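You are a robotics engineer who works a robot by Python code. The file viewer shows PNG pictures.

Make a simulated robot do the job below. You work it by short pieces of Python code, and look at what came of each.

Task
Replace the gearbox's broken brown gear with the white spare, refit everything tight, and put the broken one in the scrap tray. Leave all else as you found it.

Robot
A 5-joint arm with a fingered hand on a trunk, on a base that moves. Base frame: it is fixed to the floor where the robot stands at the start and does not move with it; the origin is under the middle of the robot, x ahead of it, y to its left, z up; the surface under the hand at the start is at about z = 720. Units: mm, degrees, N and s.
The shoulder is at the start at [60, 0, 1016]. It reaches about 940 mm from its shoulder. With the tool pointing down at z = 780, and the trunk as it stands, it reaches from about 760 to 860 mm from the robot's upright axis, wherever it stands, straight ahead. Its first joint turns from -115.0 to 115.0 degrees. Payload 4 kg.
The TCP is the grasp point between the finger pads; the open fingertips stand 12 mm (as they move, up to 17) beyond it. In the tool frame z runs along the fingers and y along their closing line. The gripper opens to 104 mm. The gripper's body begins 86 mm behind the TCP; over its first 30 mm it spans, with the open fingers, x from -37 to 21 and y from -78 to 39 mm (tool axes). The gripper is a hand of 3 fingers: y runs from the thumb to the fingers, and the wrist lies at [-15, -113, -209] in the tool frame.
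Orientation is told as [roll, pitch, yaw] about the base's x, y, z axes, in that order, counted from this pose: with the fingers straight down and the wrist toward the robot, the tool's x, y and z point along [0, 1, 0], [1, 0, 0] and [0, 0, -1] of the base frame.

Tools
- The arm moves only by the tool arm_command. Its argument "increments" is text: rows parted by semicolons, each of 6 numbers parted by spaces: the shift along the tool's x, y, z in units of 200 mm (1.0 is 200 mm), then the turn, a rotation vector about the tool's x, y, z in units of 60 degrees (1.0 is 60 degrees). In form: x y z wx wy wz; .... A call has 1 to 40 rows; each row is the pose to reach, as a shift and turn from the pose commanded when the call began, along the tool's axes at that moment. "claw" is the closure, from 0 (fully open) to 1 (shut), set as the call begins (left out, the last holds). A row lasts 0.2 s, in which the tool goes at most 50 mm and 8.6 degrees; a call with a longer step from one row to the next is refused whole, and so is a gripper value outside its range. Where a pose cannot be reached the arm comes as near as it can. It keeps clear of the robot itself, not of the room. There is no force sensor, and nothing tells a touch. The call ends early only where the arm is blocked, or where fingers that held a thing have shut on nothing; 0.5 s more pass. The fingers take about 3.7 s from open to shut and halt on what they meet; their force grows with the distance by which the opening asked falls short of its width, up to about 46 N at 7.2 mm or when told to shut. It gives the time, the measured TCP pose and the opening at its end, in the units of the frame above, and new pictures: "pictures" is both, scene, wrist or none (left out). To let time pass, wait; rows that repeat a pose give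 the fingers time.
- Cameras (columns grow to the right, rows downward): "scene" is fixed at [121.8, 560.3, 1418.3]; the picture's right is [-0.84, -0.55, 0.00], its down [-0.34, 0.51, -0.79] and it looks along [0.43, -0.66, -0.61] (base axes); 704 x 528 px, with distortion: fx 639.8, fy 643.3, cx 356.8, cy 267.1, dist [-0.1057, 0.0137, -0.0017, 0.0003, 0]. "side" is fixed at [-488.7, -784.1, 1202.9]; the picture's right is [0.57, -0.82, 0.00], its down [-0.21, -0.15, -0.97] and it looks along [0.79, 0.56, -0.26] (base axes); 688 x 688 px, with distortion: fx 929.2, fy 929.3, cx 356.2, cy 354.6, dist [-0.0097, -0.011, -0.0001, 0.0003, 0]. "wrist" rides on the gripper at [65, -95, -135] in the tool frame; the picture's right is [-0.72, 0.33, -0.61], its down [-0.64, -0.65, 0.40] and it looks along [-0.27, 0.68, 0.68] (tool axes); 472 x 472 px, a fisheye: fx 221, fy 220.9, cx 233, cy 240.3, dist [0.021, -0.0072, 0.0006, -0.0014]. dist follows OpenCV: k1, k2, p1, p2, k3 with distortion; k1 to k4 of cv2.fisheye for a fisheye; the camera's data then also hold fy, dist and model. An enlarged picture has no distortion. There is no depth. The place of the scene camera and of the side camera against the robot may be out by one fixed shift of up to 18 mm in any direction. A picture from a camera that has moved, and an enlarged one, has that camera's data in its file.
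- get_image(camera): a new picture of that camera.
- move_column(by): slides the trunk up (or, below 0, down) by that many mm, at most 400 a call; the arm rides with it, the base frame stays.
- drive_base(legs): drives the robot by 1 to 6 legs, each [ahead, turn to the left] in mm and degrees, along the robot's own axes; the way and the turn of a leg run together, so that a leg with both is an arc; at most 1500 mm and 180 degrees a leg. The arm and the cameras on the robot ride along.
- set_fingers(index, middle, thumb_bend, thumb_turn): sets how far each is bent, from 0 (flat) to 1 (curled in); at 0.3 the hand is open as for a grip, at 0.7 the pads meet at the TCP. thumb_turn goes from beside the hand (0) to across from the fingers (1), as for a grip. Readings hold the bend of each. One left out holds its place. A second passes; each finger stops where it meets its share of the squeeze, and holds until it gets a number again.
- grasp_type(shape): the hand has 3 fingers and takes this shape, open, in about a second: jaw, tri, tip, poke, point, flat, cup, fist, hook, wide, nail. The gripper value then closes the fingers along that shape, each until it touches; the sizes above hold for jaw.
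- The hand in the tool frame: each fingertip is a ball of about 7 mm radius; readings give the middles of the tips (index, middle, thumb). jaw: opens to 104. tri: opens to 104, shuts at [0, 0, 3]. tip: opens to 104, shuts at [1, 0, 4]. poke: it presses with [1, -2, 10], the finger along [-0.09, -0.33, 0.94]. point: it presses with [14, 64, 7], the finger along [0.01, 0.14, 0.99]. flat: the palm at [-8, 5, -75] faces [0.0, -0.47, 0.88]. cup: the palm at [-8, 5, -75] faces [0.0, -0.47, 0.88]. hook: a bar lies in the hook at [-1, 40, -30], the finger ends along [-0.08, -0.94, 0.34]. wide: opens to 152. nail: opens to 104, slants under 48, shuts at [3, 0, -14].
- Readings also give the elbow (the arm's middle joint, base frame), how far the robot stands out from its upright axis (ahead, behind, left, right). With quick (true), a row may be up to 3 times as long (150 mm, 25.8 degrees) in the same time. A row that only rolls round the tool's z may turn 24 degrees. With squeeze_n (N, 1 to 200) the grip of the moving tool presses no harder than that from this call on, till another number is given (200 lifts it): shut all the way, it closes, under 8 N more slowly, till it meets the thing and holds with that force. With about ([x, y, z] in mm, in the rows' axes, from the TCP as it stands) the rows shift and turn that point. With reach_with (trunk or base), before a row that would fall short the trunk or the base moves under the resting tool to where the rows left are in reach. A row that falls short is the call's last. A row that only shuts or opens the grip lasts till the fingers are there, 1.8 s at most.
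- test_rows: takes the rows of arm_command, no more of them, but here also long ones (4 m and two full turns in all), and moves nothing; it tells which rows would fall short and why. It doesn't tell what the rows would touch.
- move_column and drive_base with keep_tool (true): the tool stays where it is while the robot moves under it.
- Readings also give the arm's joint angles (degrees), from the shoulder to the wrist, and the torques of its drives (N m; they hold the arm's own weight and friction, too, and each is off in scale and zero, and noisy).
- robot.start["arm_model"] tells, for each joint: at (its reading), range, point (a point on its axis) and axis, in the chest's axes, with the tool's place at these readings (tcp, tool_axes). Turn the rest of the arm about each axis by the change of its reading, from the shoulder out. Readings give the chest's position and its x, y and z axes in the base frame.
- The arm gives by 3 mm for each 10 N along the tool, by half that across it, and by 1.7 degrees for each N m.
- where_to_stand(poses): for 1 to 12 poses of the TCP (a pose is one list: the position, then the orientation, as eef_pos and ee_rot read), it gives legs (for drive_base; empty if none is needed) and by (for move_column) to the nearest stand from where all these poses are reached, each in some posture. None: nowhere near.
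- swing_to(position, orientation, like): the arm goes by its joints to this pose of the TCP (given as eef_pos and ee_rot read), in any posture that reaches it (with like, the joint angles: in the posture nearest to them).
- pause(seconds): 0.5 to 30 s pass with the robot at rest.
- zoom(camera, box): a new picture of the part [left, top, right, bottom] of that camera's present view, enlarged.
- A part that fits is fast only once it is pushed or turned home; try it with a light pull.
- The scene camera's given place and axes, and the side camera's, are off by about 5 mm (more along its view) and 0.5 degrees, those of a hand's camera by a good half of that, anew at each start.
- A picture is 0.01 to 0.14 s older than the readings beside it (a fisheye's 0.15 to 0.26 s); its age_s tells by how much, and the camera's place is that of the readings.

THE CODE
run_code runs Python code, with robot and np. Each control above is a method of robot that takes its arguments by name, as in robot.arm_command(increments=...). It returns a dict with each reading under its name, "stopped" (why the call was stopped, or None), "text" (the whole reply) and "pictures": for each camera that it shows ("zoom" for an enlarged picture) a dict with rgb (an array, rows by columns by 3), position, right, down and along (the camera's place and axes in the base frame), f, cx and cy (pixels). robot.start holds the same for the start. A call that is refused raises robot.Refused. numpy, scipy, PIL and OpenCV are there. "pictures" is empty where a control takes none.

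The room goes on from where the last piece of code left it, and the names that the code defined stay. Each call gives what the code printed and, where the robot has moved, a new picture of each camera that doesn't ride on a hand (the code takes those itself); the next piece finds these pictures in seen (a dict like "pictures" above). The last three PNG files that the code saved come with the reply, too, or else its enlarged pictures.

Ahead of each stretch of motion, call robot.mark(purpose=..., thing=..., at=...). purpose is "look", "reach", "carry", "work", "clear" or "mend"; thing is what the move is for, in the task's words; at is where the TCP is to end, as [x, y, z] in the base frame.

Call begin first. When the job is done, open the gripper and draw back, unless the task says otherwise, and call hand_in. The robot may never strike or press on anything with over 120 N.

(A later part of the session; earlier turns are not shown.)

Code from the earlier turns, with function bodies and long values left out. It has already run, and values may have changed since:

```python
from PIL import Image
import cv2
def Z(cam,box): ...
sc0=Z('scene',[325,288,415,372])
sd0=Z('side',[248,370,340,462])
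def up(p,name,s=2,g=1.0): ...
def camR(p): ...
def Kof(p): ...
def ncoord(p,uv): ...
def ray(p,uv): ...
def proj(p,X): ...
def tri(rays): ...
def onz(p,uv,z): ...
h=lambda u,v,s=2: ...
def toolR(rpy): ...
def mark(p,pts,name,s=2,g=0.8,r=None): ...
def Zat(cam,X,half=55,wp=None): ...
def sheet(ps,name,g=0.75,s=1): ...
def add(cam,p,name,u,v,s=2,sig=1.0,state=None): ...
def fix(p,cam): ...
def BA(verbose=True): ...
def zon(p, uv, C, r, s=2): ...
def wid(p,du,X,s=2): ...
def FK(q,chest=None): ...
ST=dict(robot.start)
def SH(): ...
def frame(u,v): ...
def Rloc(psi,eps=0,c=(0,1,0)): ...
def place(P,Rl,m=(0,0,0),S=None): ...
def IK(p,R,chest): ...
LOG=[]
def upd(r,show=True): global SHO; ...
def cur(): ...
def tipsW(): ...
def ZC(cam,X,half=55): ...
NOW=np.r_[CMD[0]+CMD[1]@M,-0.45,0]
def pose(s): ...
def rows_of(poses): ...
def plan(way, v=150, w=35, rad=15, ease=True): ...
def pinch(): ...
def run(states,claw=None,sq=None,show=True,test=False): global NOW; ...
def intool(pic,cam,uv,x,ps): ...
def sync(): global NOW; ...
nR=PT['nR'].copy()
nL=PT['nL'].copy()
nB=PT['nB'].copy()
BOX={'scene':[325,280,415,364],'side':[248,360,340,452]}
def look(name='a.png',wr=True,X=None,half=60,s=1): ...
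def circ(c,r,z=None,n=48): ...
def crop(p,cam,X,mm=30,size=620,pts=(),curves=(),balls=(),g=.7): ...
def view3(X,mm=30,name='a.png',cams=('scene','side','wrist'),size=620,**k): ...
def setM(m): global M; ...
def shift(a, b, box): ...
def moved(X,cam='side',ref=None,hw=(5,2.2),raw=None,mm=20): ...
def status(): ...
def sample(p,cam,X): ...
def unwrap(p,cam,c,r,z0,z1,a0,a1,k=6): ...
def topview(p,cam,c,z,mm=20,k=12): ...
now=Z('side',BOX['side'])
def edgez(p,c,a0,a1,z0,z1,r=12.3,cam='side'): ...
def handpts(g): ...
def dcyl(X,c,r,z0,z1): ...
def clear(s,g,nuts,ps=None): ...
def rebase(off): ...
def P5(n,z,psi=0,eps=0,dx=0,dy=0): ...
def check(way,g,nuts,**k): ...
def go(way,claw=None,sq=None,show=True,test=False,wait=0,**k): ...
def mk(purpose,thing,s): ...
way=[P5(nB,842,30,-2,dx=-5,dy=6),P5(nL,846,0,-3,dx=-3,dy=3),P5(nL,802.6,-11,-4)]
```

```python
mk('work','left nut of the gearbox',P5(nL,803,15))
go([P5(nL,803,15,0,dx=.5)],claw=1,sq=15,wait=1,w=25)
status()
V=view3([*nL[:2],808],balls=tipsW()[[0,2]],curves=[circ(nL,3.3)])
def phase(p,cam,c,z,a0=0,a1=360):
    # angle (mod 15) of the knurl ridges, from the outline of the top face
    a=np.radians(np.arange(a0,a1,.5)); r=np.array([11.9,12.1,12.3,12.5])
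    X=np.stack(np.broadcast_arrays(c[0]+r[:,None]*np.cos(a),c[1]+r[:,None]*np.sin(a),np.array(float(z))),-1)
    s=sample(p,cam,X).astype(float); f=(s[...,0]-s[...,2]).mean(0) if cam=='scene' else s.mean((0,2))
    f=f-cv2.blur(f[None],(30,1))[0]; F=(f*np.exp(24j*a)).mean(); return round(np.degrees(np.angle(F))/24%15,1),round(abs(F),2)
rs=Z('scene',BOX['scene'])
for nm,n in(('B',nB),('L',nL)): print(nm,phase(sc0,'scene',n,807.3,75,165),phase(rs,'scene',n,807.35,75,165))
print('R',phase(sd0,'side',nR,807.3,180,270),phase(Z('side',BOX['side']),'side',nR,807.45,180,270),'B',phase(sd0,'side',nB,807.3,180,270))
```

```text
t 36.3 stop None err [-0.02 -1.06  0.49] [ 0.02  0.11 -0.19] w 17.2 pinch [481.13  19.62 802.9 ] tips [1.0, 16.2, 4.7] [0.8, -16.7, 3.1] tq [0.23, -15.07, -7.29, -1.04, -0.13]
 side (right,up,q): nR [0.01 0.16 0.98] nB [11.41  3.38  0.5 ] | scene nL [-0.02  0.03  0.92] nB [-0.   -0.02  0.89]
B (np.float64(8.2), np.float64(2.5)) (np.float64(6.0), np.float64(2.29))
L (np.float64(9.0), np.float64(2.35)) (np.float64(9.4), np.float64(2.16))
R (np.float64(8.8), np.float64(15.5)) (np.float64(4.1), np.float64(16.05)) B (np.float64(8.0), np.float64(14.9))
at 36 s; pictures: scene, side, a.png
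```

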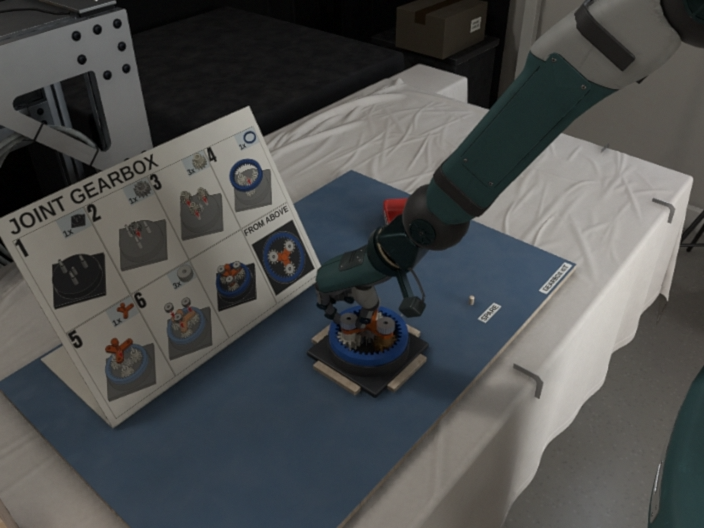

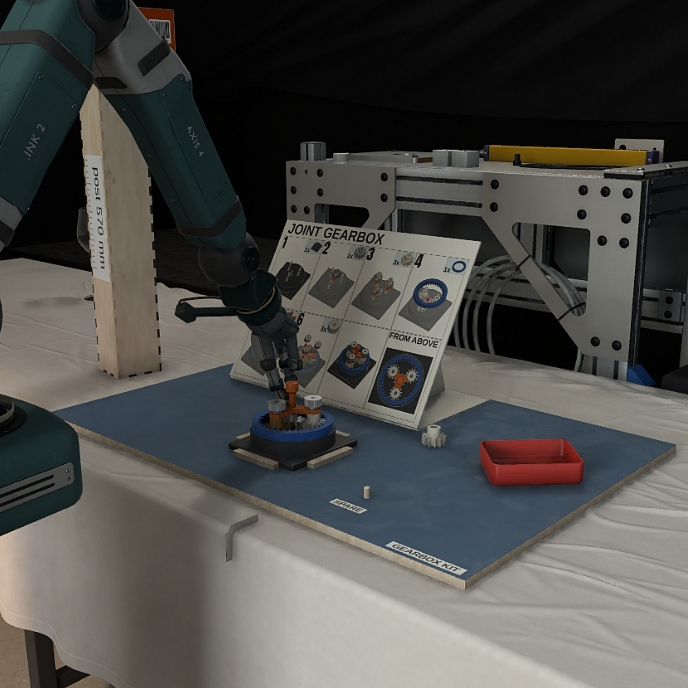

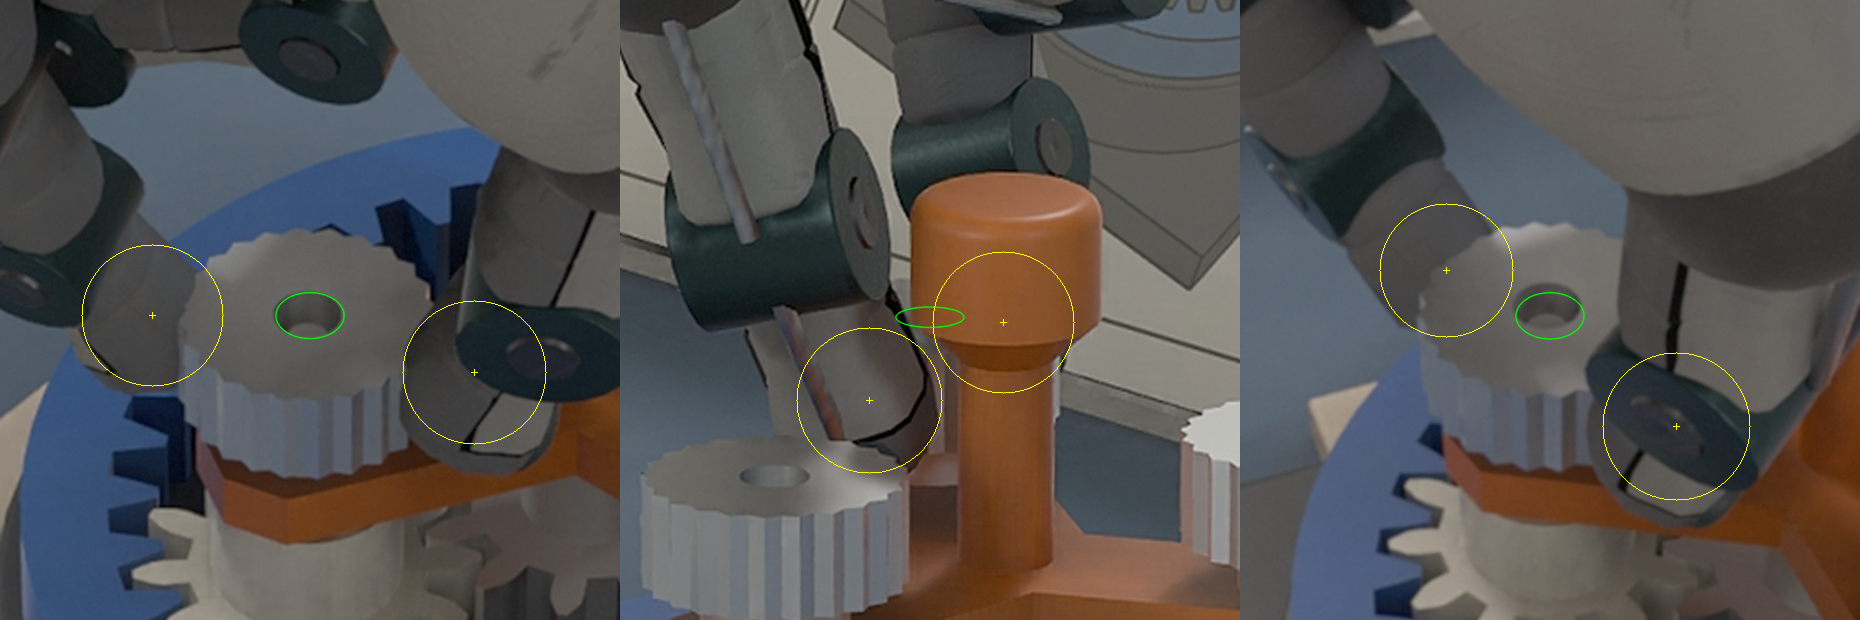

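```python
mk('clear','left nut of the gearbox',P5(nL,838,10))
go([P5(nL,838,12,dy=3)],claw=.71,wait=1,v=80)
setM([0,47.5,2.5])
RC=8.5
mk('reach','right nut of the gearbox',P5(nR,813,dx=RC))
go([P5(nR,845,0,dx=RC+5),P5(nR,818,0,dx=RC)],claw=.2,v=55,rad=20)
status()
V=view3([*nR[:2],810],balls=tipsW()[[0,2]],curves=[circ(nR,3.3)])
```

```text
t 38.3 stop None err [ 1.42 -0.81  0.98] [ 0.26 -0.14 -0.12] w 29.2 pinch [482.81  22.13 838.96] tips [-0.3, 23.6, 4.1] [0.1, -23.1, 2.9] tq [0.14, -13.27, -6.01, -0.47, -0.13]
t 41.3 stop None err [-0.04 -0.65 -1.3 ] [-0.09  0.11  0.04] w 86.6 pinch [435.88 -27.85 815.85] tips [-0.2, 47.9, 3.8] [-0.2, -49.1, 2.9] tq [0.28, -11.65, -5.29, -0.55, -0.18]
 side (right,up,q): nR [  5.56 -17.61   0.5 ] nB [0.01 0.04 0.99] | scene nL [-0.04  0.04  0.99] nB [-0.05  0.01  0.99]
at 41 s; pictures: scene, side, a.png
```

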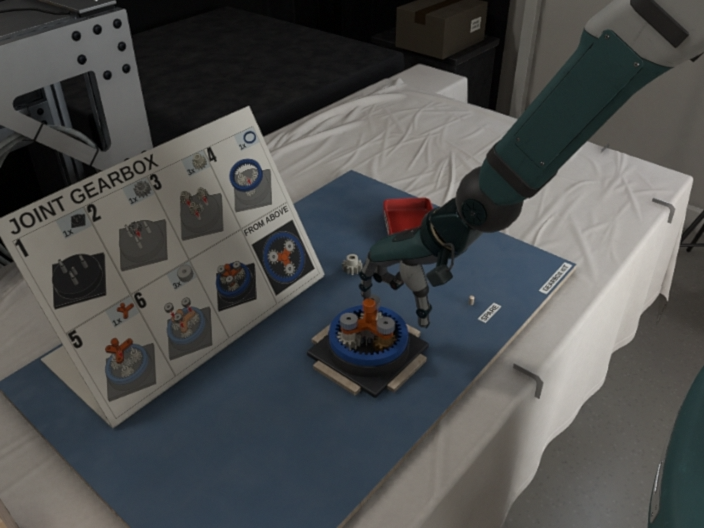

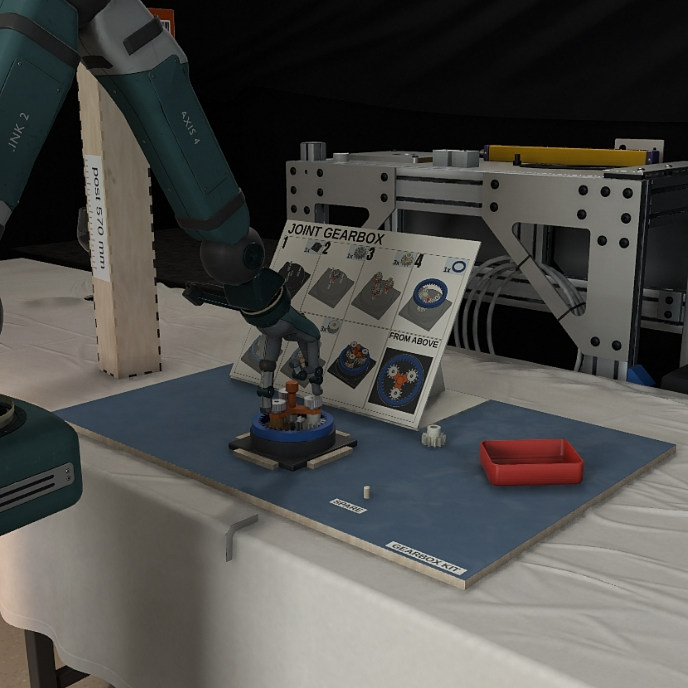

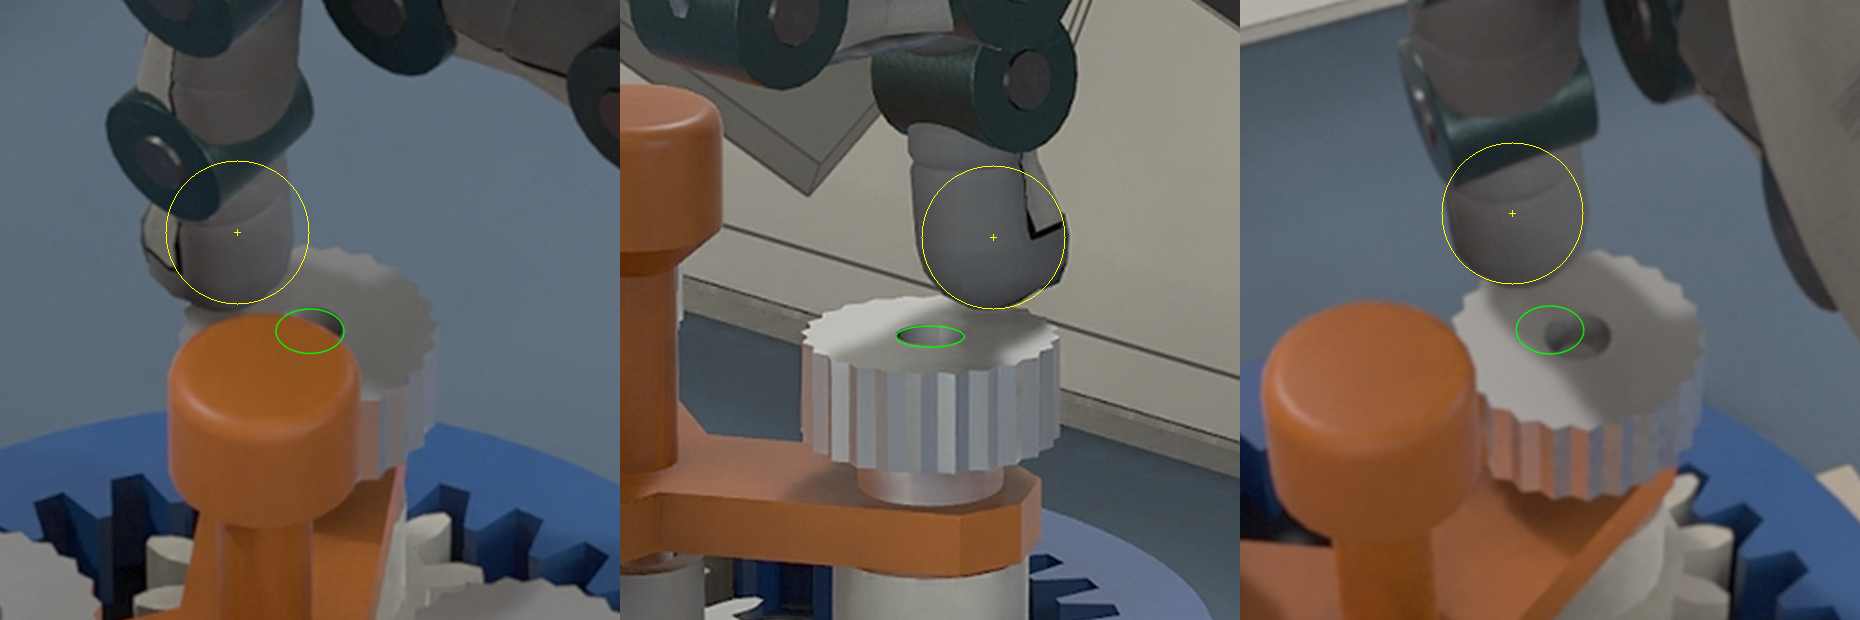

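```python
def nutz(n,cam='side',raw=None,a=None,zr=(805.5,822)):
    raw=raw if raw is not None else Z(cam,BOX[cam])
    if a is None: a=(190,250) if cam=='side' else (90,150)
    u=unwrap(raw,cam,n,12.2,zr[0],zr[1],a[0],a[1],3).astype(float)
    pr=u.mean((1,2)) if cam=='side' else (u[...,0]-u[...,2]).mean(1); z=np.arange(zr[1],zr[0],-.1)[:len(pr)]
    g=-np.gradient(cv2.GaussianBlur(pr[:,None],(0,0),1.5)[:,0])
    c=[i for i in range(3,len(g)-3) if g[i]==g[i-3:i+4].max() and g[i]>.5*g.max()]; i=c[-1]
    w=np.maximum(g[max(i-4,0):i+5]-.3*g[i],0); return round(float((w*z[max(i-4,0):i+5]).sum()/w.sum()),2)
print('ref',nutz(nR,raw=sd0),nutz(nB,raw=sd0),nutz(nL,raw=sd0,a=(175,220)),nutz(nL,'scene',sc0),nutz(nB,'scene',sc0))
print('now',nutz(nR),nutz(nB),nutz(nL,a=(175,220)),nutz(nL,'scene'),nutz(nB,'scene'))
def crank(n,z,a0,deg,rc=RC,step=30,down=True,psi=0,eps=0,off=(0,0),pitch=1.):
    k=int(np.ceil(abs(deg)/step)); an=np.linspace(0,deg,k+1)
    st=[[n[0]+off[0]+rc*np.cos(np.radians(a0+a)),n[1]+off[1]+rc*np.sin(np.radians(a0+a)),z+a/360*pitch,psi,eps] for a in an]
    if down: st=[(NOW+np.array(st[0]))/2]+st
    else: st=st[1:]
    return np.array(st)
mk('work','right nut of the gearbox',P5(nR,814,dx=RC))
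run(crank(nR,813.2,0,360),sq=30)
print(nutz(nR)); status()
V=view3([*nR[:2],810],balls=tipsW()[[0,2]],curves=[circ(nR,3.3)])
```

```text
ref 807.3 807.26 807.32 807.4 807.39
now 811.94 807.3 807.41 807.41 807.41
t 44.7 stop None err [-1.64 -0.25  1.9 ] [ 0.1  -0.01 -0.06] w 86.4 pinch [436.89 -27.53 815.75] tips [0.1, 53.1, 2.8] [-0.2, -49.1, 2.9] tq [0.32, -11.93, -5.77, -0.4, -0.16]
812.08
 side (right,up,q): nR [-0.03  0.13  0.49] nB [0.03 0.04 0.98] | scene nL [-0.06  0.05  0.99] nB [-0.05  0.02  0.99]
at 45 s; pictures: scene, side, a.png
```

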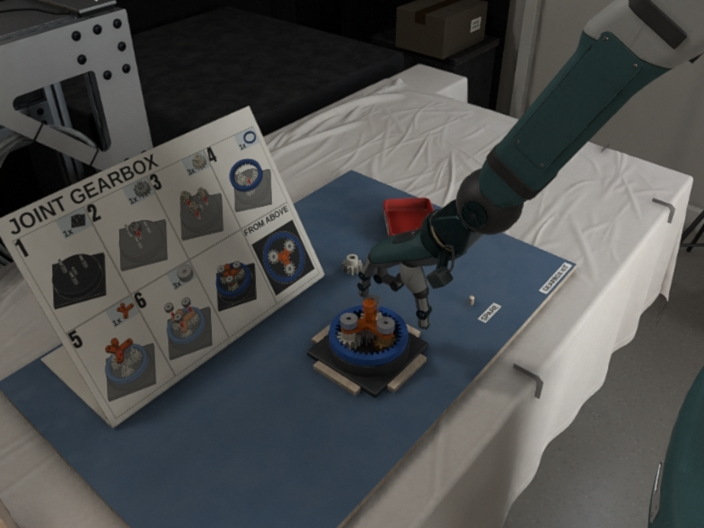

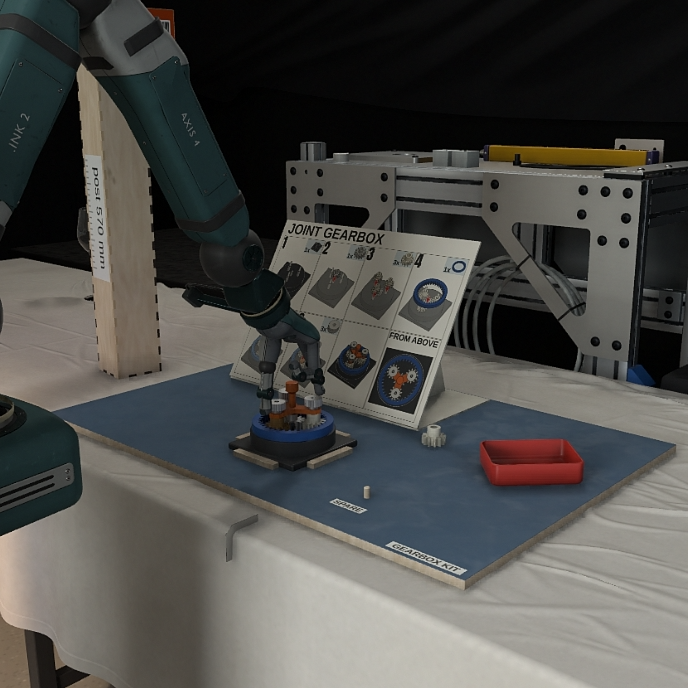

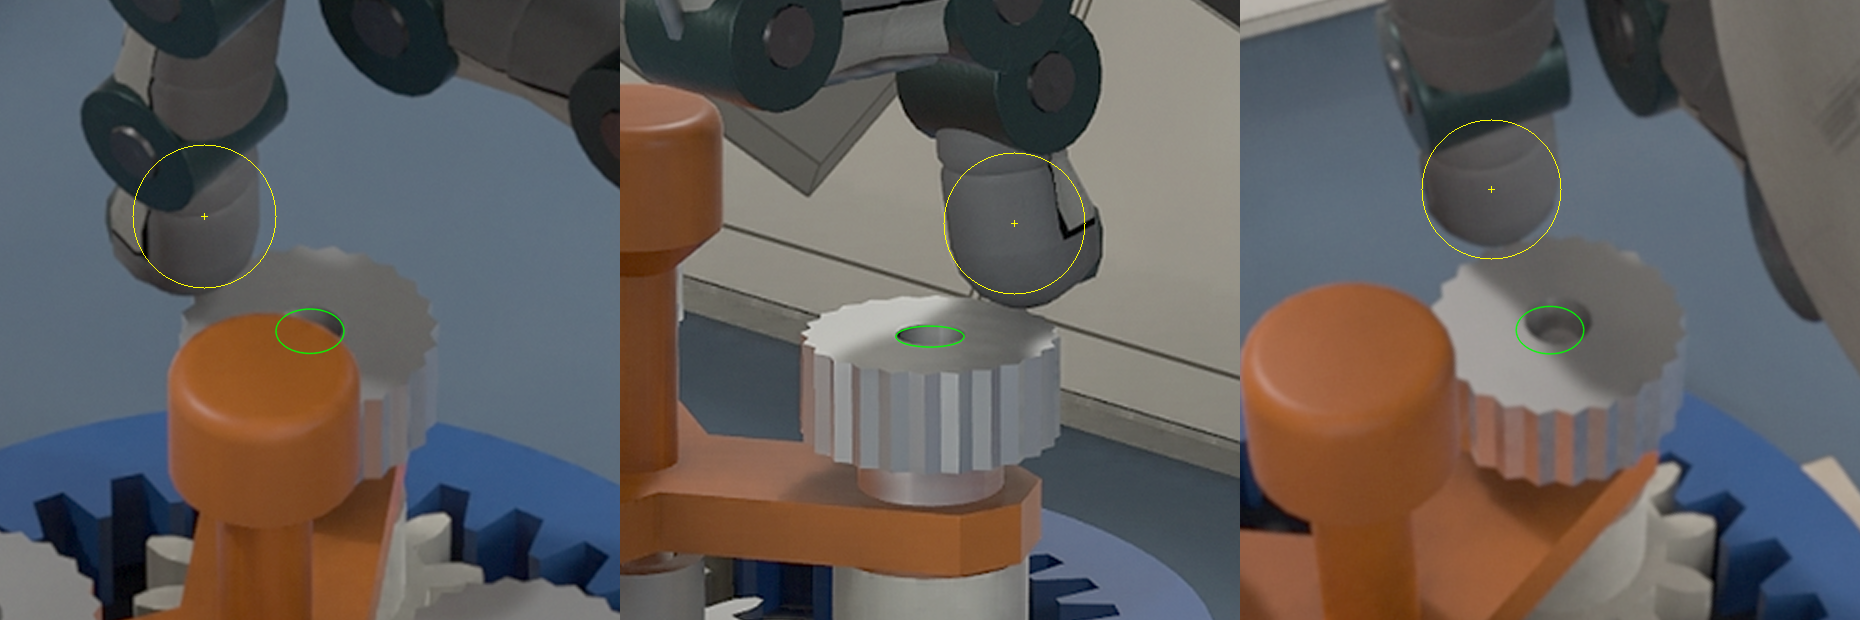

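```python
def holez(n,raw=None,cam='side',z0=806.8,z1=821,r=3.28,a=(0,360)):
    # height of the nut's top from the rim of its hole
    raw=raw if raw is not None else Z(cam,BOX[cam])
    an=np.radians(np.arange(a[0],a[1],4.)); zs=np.arange(z0,z1,.02); q=fix(raw,cam)
    g=np.log(cv2.GaussianBlur(raw['rgb'].astype(np.float32).mean(2),(0,0),.7)+5); sc=[]
    from scipy.ndimage import map_coordinates as mc
    for z in zs:
        uv=proj(q,np.c_[n[0]+r*np.cos(an),n[1]+r*np.sin(an),np.full(len(an),z)]); t=np.gradient(uv,axis=0); w=np.linalg.norm(t,axis=1); nn=np.c_[t[:,1],-t[:,0]]/w[:,None]
        nn*=np.sign(((uv-proj(q,[n[0],n[1],z]))*nn).sum(1))[:,None]
        d=mc(g,(uv+nn).T[::-1],order=1)-mc(g,(uv-nn).T[::-1],order=1); sc.append((np.sign(d)*np.sqrt(np.abs(d))*w).sum()/w.sum())
    sc=np.array(sc); i=sc.argmax(); k=slice(max(i-15,0),i+16); w=np.maximum(sc[k]-.85*sc[i],0)
    return round(float((w*zs[k]).sum()/w.sum()),3),round(float(sc[i]),2)
raw=Z('side',BOX['side'])
print(holez(nR,sd0),holez(nR,now),holez(nR,raw),holez(nB,sd0),holez(nB,raw))
print(phase(raw,'side',nR,807.5,180,270))
Image.fromarray(np.hstack([crop(q,'side',nR+[0,0,-7],15,700)['rgb'] for q in(sd0,raw)])).save('a.png')
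```

```text
(807.298, 0.86) (807.335, 0.9) (807.444, 0.49) (807.245, 0.87) (807.286, 0.87)
(np.float64(0.6), np.float64(3.64))
at 45 s; pictures: a.png
```

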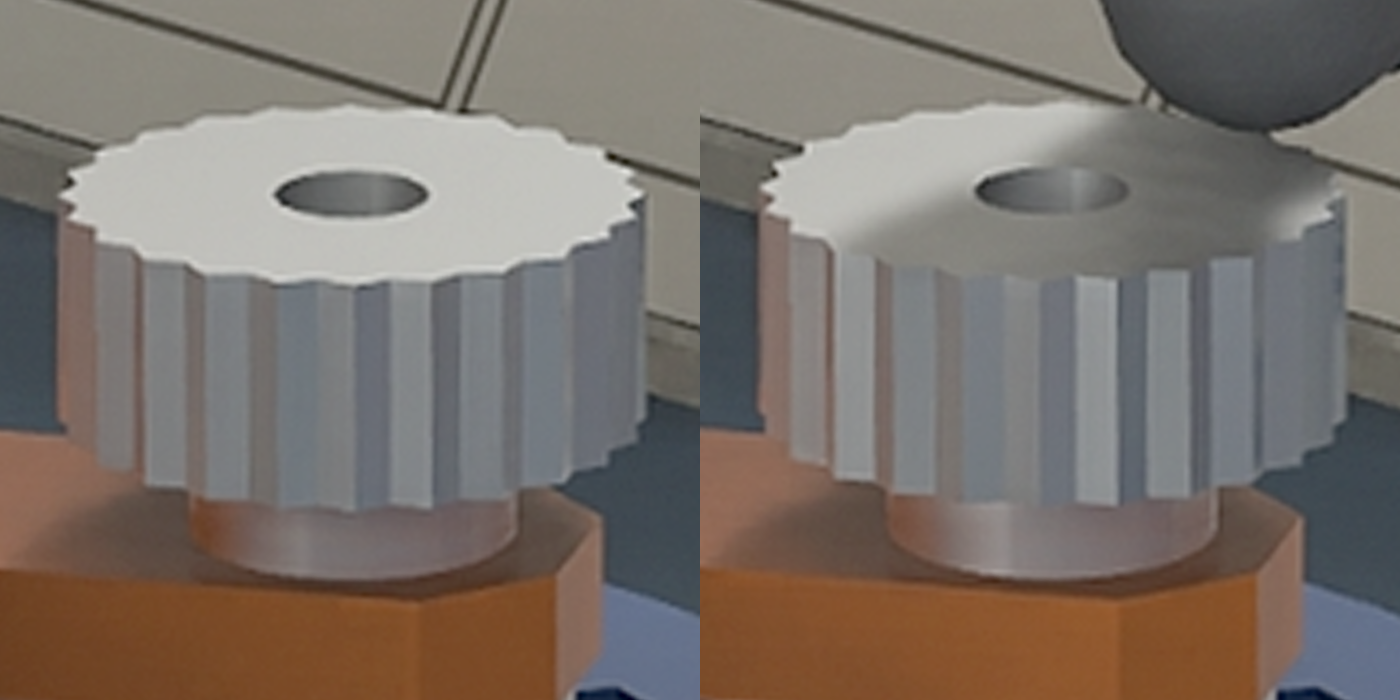

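```python
setM([0,52,2.5])
go([P5(nR,810.2,0,dx=RC-1)],v=15)
V=view3([*nR[:2],810],balls=tipsW()[[0,2]],curves=[circ(nR,3.3)])
print(holez(nR))
```

```text
t 46.0 stop None err [ 2.54 -0.36  2.7 ] [ 0.14 -0.72 -0.15] w 83.8 pinch [434.26 -27.3  812.46] tips [-0.3, 50.4, 3.0] [-0.2, -49.1, 2.9] tq [-0.03, -8.7, -2.14, 0.94, -0.22]
(809.348, 0.12)
at 46 s; pictures: scene, side, a.png
```

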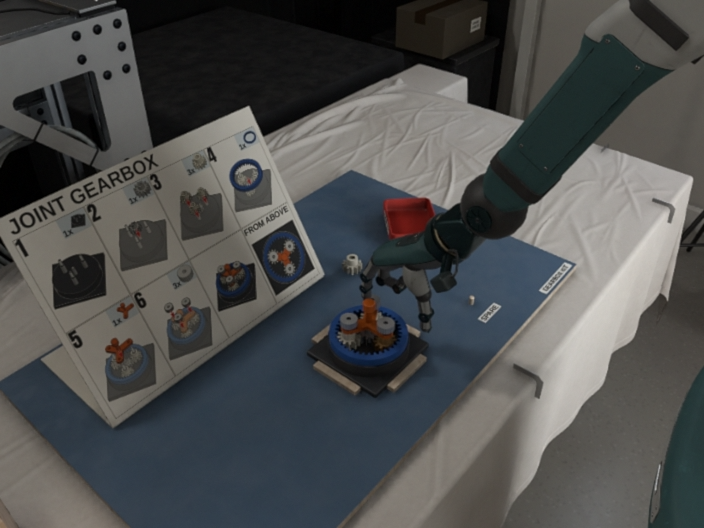

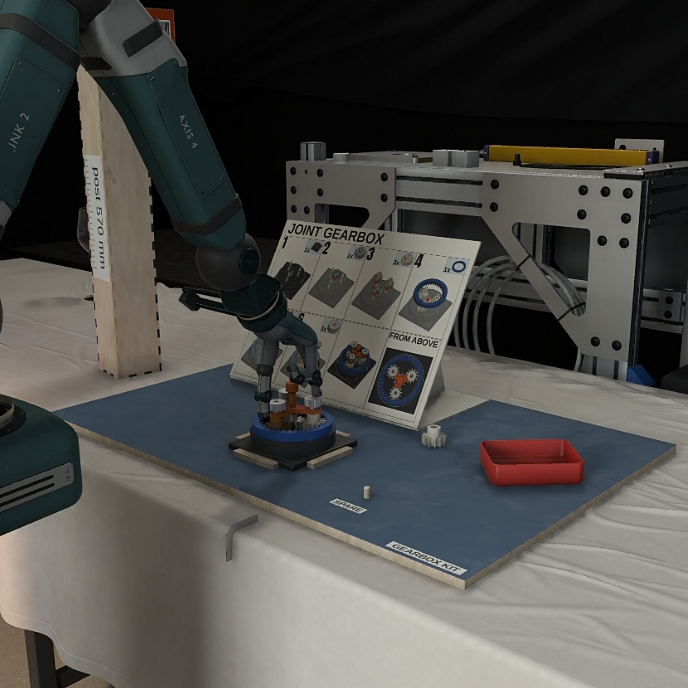

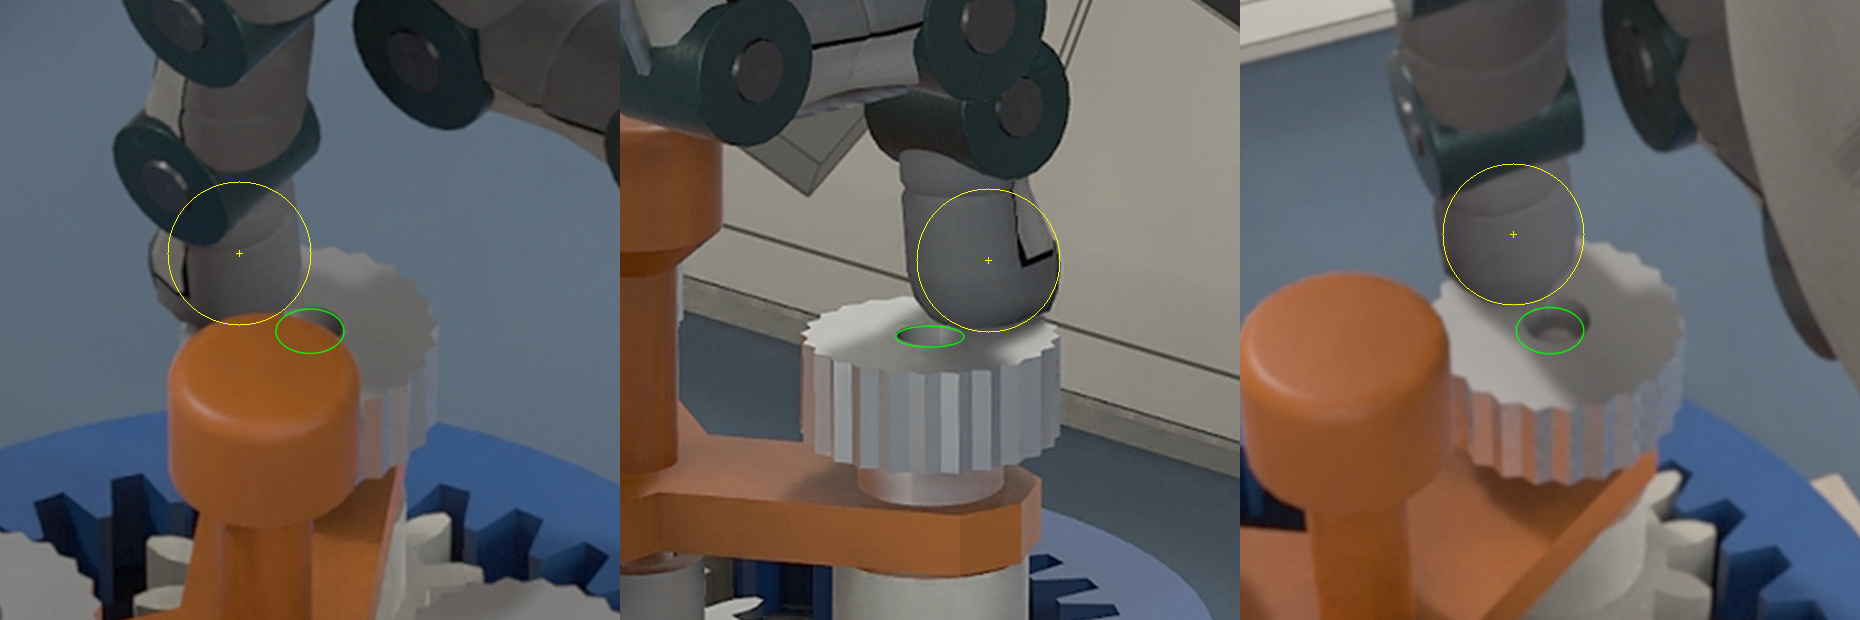

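```python
setM([0,50,2.5])
run(crank(nR,809.3,0,180,rc=9,down=False,step=22.5))
V=view3([*nR[:2],810],balls=tipsW()[[0,2]],curves=[circ(nR,3.3)])
def botz(n,raw=None,ref=None,a=(195,255),z0=795.3,z1=800,span=0):
    raw=raw if raw is not None else Z('side',BOX['side'])
    u=unwrap(raw,'side',n,12.2,z0,z1+span,a[0],a[1],3).astype(float); pr=(u[...,0]-u[...,2]).mean(1); z=np.arange(z1+span,z0,-.1)[:len(pr)]
    g=np.gradient(cv2.GaussianBlur(pr[:,None],(0,0),1.5)[:,0]); i=g.argmax(); k=slice(max(i-6,0),i+7); w=np.maximum(g[k]-.3*g[i],0); return round(float((w*z[k]).sum()/w.sum()),2)
raw2=Z('side',BOX['side']);print(botz(nR,sd0),botz(nR,raw),botz(nR,raw2),phase(raw2,'side',nR,807.5,210,270))
```

```text
t 48.1 stop None err [3.33 3.57 6.  ] [ 0.06 -1.51  0.22] w 82.6 pinch [416.23 -22.16 814.1 ] tips [1.4, 41.4, 5.3] [-0.2, -49.1, 2.9] tq [1.52, -3.86, 1.08, 2.19, -0.4]
797.21 797.36 797.69 (np.float64(1.1), np.float64(5.77))
at 48 s; pictures: scene, side, a.png
```

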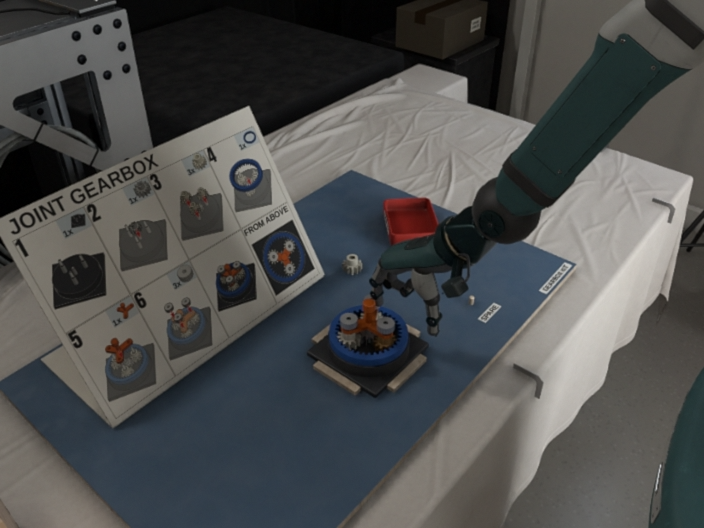

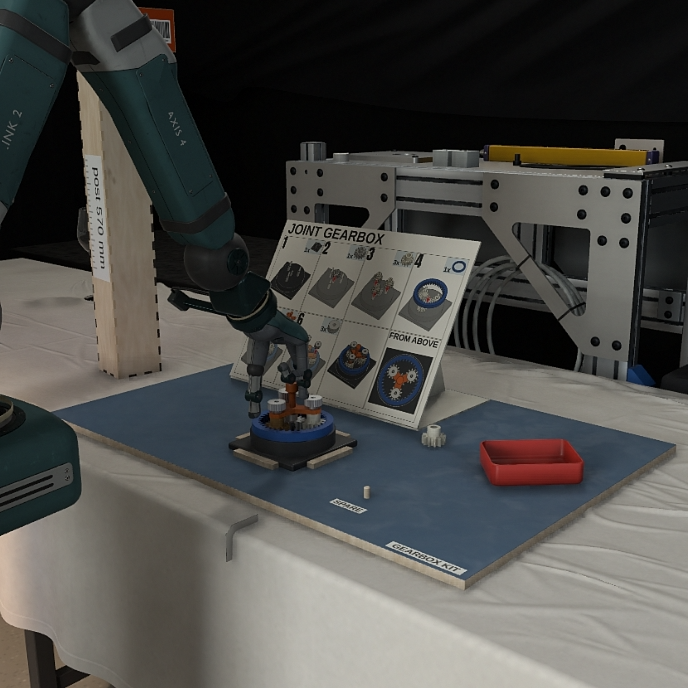

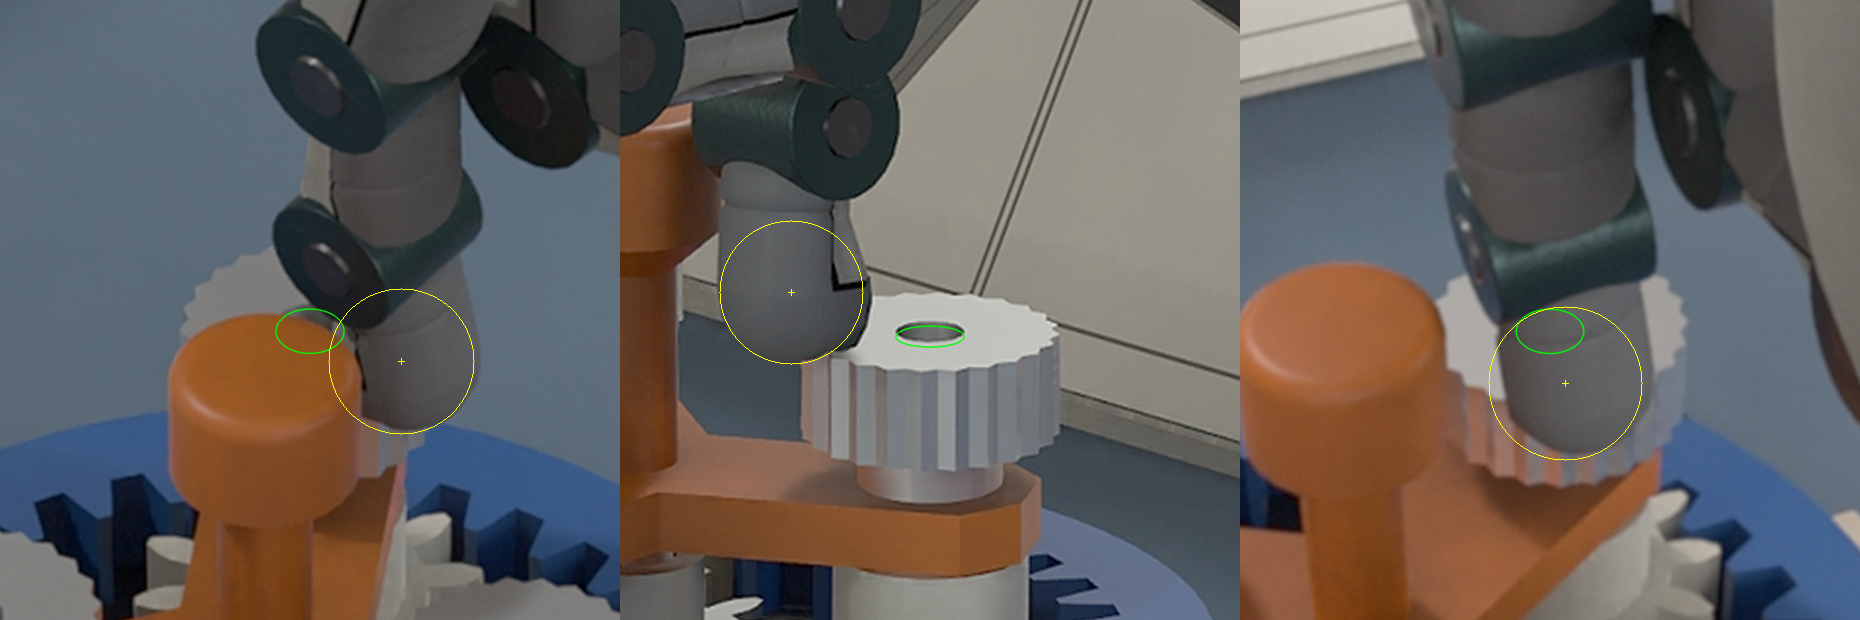

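```python
for l in LOG[-12:]: print(l['clock'],l['bend'],l['grip_width'],l['fingertips'][0],l['fingertips'][2],l['joint angles'])
print(ST['text'])
status()
V=view3(tipsW()[0]+[-10,0,30],mm=55,balls=tipsW()[[0]])
```

```text
15.9 [0.62, 1.0, 0.64, 1.0] 17.7 [0.6, 16.8, 3.7] [1.2, -17.0, 3.4] [5.3, 27.2, 0.0, 122.0, 0.0, -6.3, 0.2]
18.9 [0.62, 1.0, 0.64, 1.0] 17.7 [0.6, 16.8, 3.7] [0.6, -16.9, 3.3] [1.8, 27.2, 0.0, 129.0, 0.0, -23.8, -46.0]
22.0 [0.57, 0.93, 0.59, 1.0] 30.4 [0.0, 22.3, 4.0] [0.3, -22.8, 3.1] [-0.3, 22.3, 0.0, 132.3, 0.0, -15.2, -27.8]
22.6 [0.57, 0.93, 0.59, 1.0] 30.4 [0.0, 22.3, 4.0] [0.3, -22.8, 3.1] [-0.3, 22.8, 0.0, 132.3, 0.0, -15.7, -27.9]
26.5 [0.62, 1.0, 0.63, 1.0] 19.4 [0.2, 15.9, 3.2] [1.1, -16.7, 3.1] [-3.1, 26.2, 0.0, 141.0, 0.0, -41.1, -64.0]
32.8 [0.58, 0.93, 0.59, 1.0] 28.8 [-0.3, 21.8, 4.0] [1.3, -23.5, 2.9] [0.3, 28.3, 0.0, 119.2, 0.0, -1.2, 13.6]
36.3 [0.62, 1.0, 0.63, 1.0] 17.2 [1.0, 16.2, 4.7] [0.8, -16.7, 3.1] [-1.9, 27.7, 0.0, 121.3, 0.0, -7.5, -18.8]
38.3 [0.57, 0.93, 0.59, 1.0] 29.2 [-0.3, 23.6, 4.1] [0.1, -23.1, 2.9] [-2.0, 23.0, 0.0, 120.7, 0.0, -1.9, -14.9]
41.3 [0.37, 0.93, 0.37, 0.98] 86.6 [-0.2, 47.9, 3.8] [-0.2, -49.1, 2.9] [5.1, 21.1, 0.0, 129.5, 0.0, -7.5, 0.0]
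44.7 [0.35, 0.93, 0.37, 0.98] 86.4 [0.1, 53.1, 2.8] [-0.2, -49.1, 2.9] [5.1, 21.5, 0.0, 129.6, 0.0, -8.1, 0.1]
46.0 [0.36, 0.93, 0.37, 0.98] 83.8 [-0.3, 50.4, 3.0] [-0.2, -49.1, 2.9] [5.1, 21.4, 0.0, 130.8, 0.0, -9.9, 0.1]
48.1 [0.42, 0.93, 0.37, 0.98] 82.6 [1.4, 41.4, 5.3] [-0.2, -49.1, 2.9] [4.8, 19.5, 0.0, 133.6, 0.0, -11.6, 0.4]
clock: 48.1
eef_pos: [419.9, -23.1, 818.3]
ee_rot: [0.2, -1.5, -5.1]
grip_width: 82.6
shape: tip
bend: [0.42, 0.93, 0.37, 0.98]
fingertips: [[1.4, 41.4, 5.3], [-8.9, -2.9, -47.0], [-0.2, -49.1, 2.9]]
joint angles: [4.8, 19.5, 0.0, 133.6, 0.0, -11.6, 0.4]
joint torques: [1.52, -3.86, 0.11, 1.08, -0.01, 2.19, -0.4]
elbow: [106.8, -12.4, 1324.7]
joints allow a turn about the tool's z of: [0.0, 0.0]
trunk travel left (down, up): [-529.0, 461.0]
robot x, y, heading: [-100.0, 3.8, -0.2]
stands out: [575.0, 286.0, 326.0, 326.0]
chest position: [-100.1, 0.8, 1016.5]
chest axes: [[1.0, 0.0003, 0.0008], [-0.0003, 1.0, -0.0003], [-0.0008, 0.0003, 1.0]]
 side (right,up,q): nR [-0.01  0.48  0.99] nB [0.01 0.03 0.99] | scene nL [-0.03  0.04  0.98] nB [-0.03  0.01  0.99]
at 48 s; pictures: a.png
```

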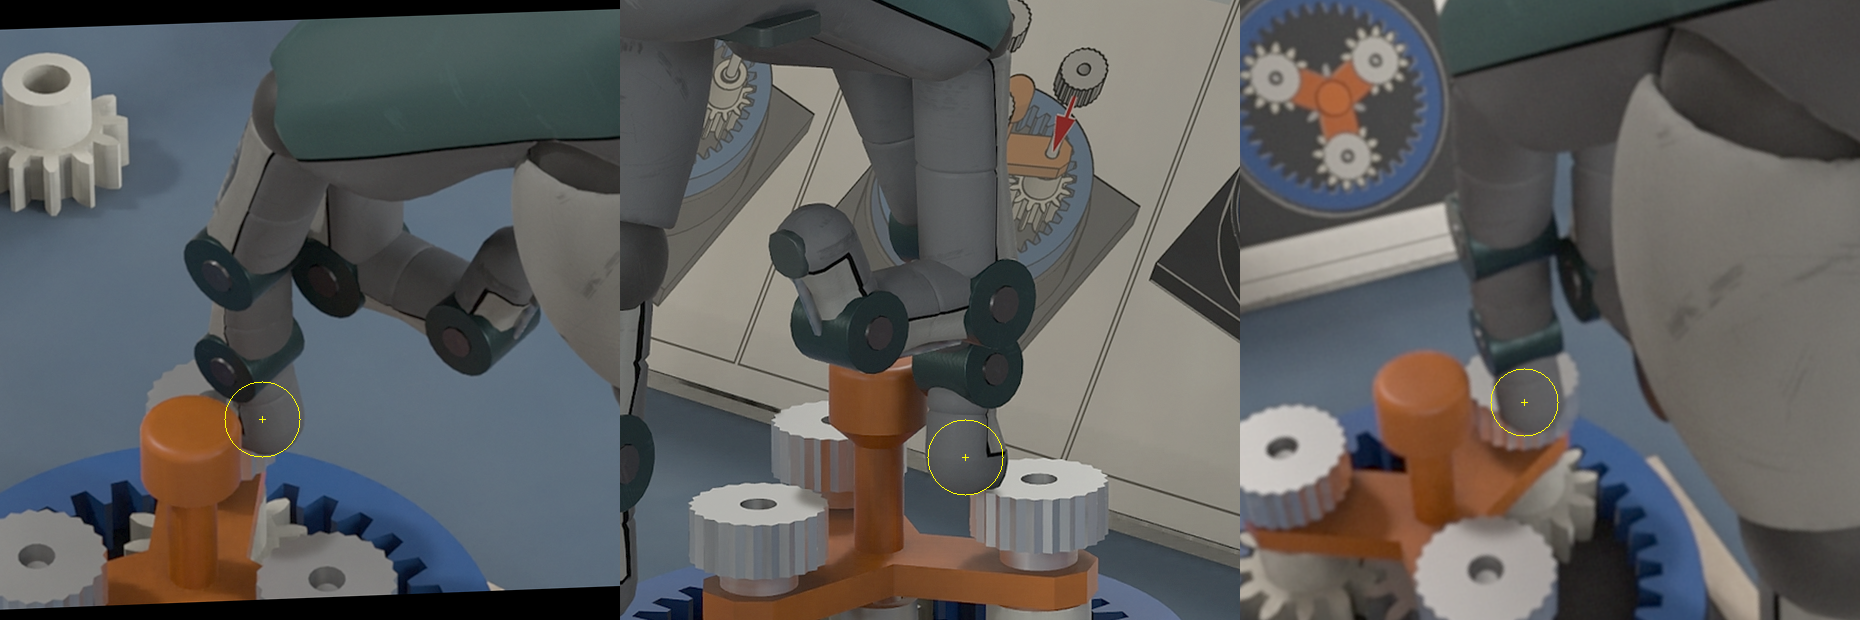

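```python
def blend(st,k=3):
    st=np.array(st,float); return st
st=crank(nR,810.6,180,180,rc=8.5,down=False,step=22.5,psi=-8,off=(1.5,0))
st[:,3]=np.linspace(-1,-8,len(st))
run(st)
def tiprel(n):
    t=tipsW()[0]-n; return 'tip rel %s r %.1f ang %.0f'%(t,np.hypot(*t[:2]),np.degrees(np.arctan2(t[1],t[0])))
print(botz(nR)-797.21,tiprel(nR))
V=view3([*nR[:2],810],balls=tipsW()[[0,2]],curves=[circ(nR,3.3)])
```

```text
t 50.6 stop None err [ 0.12 -0.72  0.91] [-0.03  0.21  0.05] w 86.6 pinch [440.38 -21.68 811.44] tips [-0.1, 56.6, 3.2] [-0.2, -49.1, 2.9] tq [-0.42, -11.64, -5.68, -0.43, -0.11]
0.5099999999999909 tip rel [16.54 -2.19  3.81] r 16.7 ang -8
at 51 s; pictures: scene, side, a.png
```

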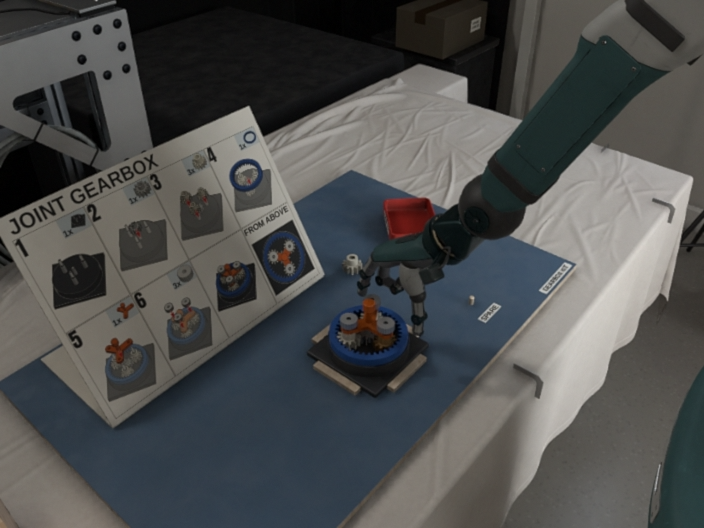

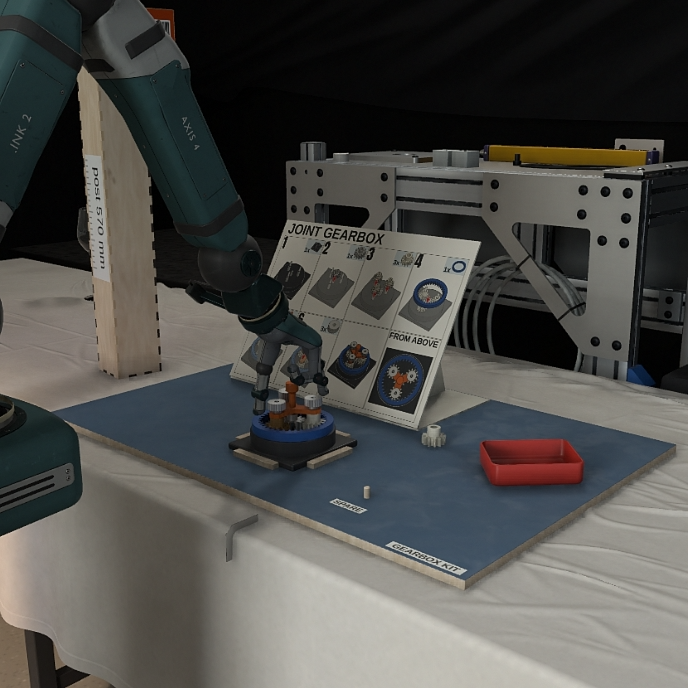

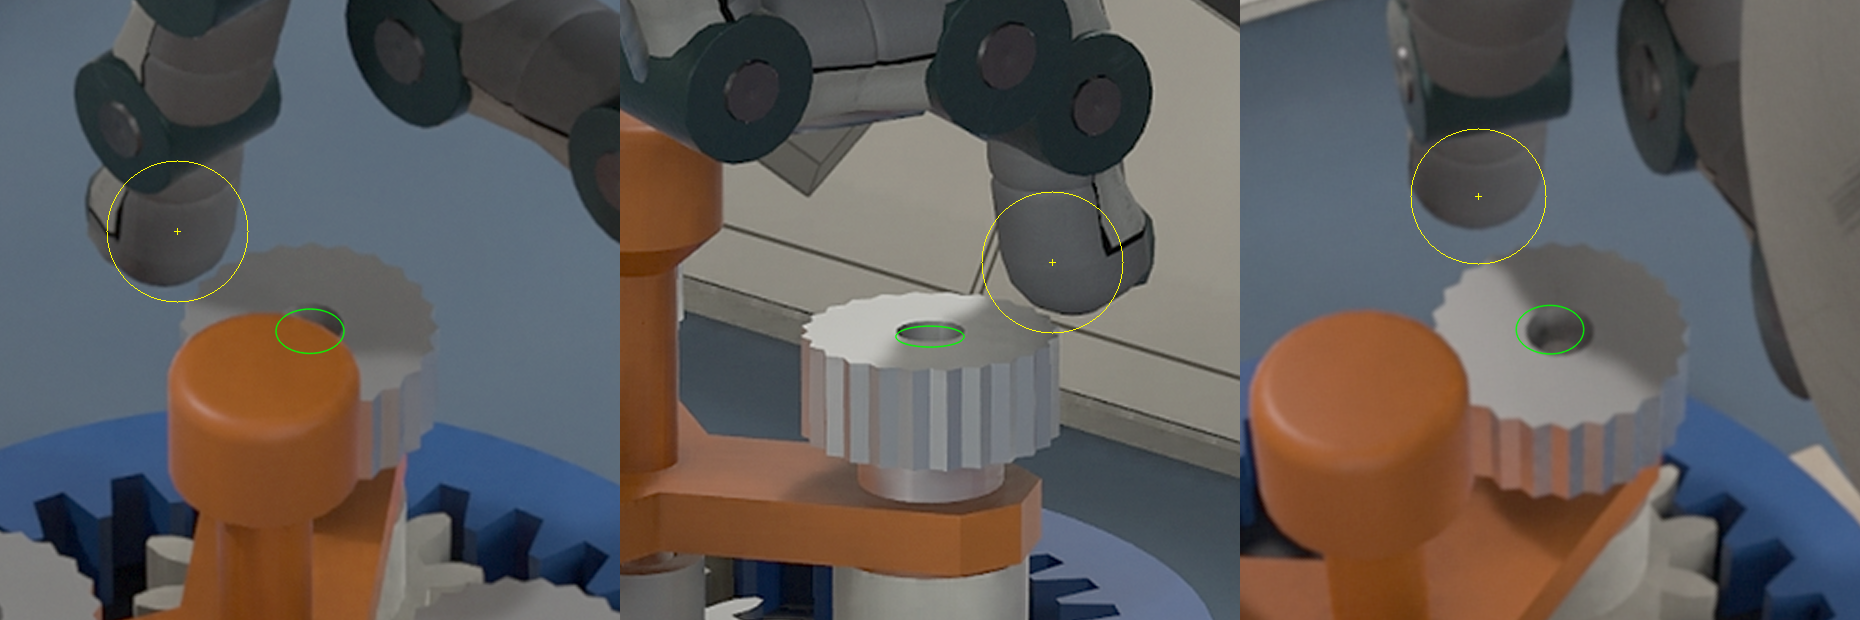

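```python
MP=[0.4,-0.1,3.4]
setM(MP)
way=[[NOW[0]+8,NOW[1]-3,838,-12,0],P5(nR,838,-20,dy=-1.5),P5(nR,803,-24)]
print(NOW); check(way,23,[nB,nL,nR],rad=15)
mk('reach','right nut of the gearbox',way[-1])
go(way,claw=.72,v=45,rad=15)
V=view3([*nR[:2],805],balls=tipsW()[[0,2]],curves=[circ(nR,3.3)])
```

```text
[436.66 -19.52 810.25  -8.     0.  ]
-1n -0n 1n 2n 4n 5n 7k 8k 8k 9k 10k 11k 12k 14k 16k 18k 19k 18k 16k 15k 13k 12k 10k 9k 8k 6k 5k 4k 3k 3k 2k 2k 2k 2k 2k 3k 3k 3n 3n 3n
t 54.1 stop None err [ 0.45 -0.14 -0.37] [ 0.15  0.26 -0.04] w 29.7 pinch [475.81 -31.69 802.45] tips [0.1, 21.9, 3.9] [0.2, -21.8, 3.1] tq [0.24, -12.52, -5.55, -0.64, -0.2]
at 54 s; pictures: scene, side, a.png
```

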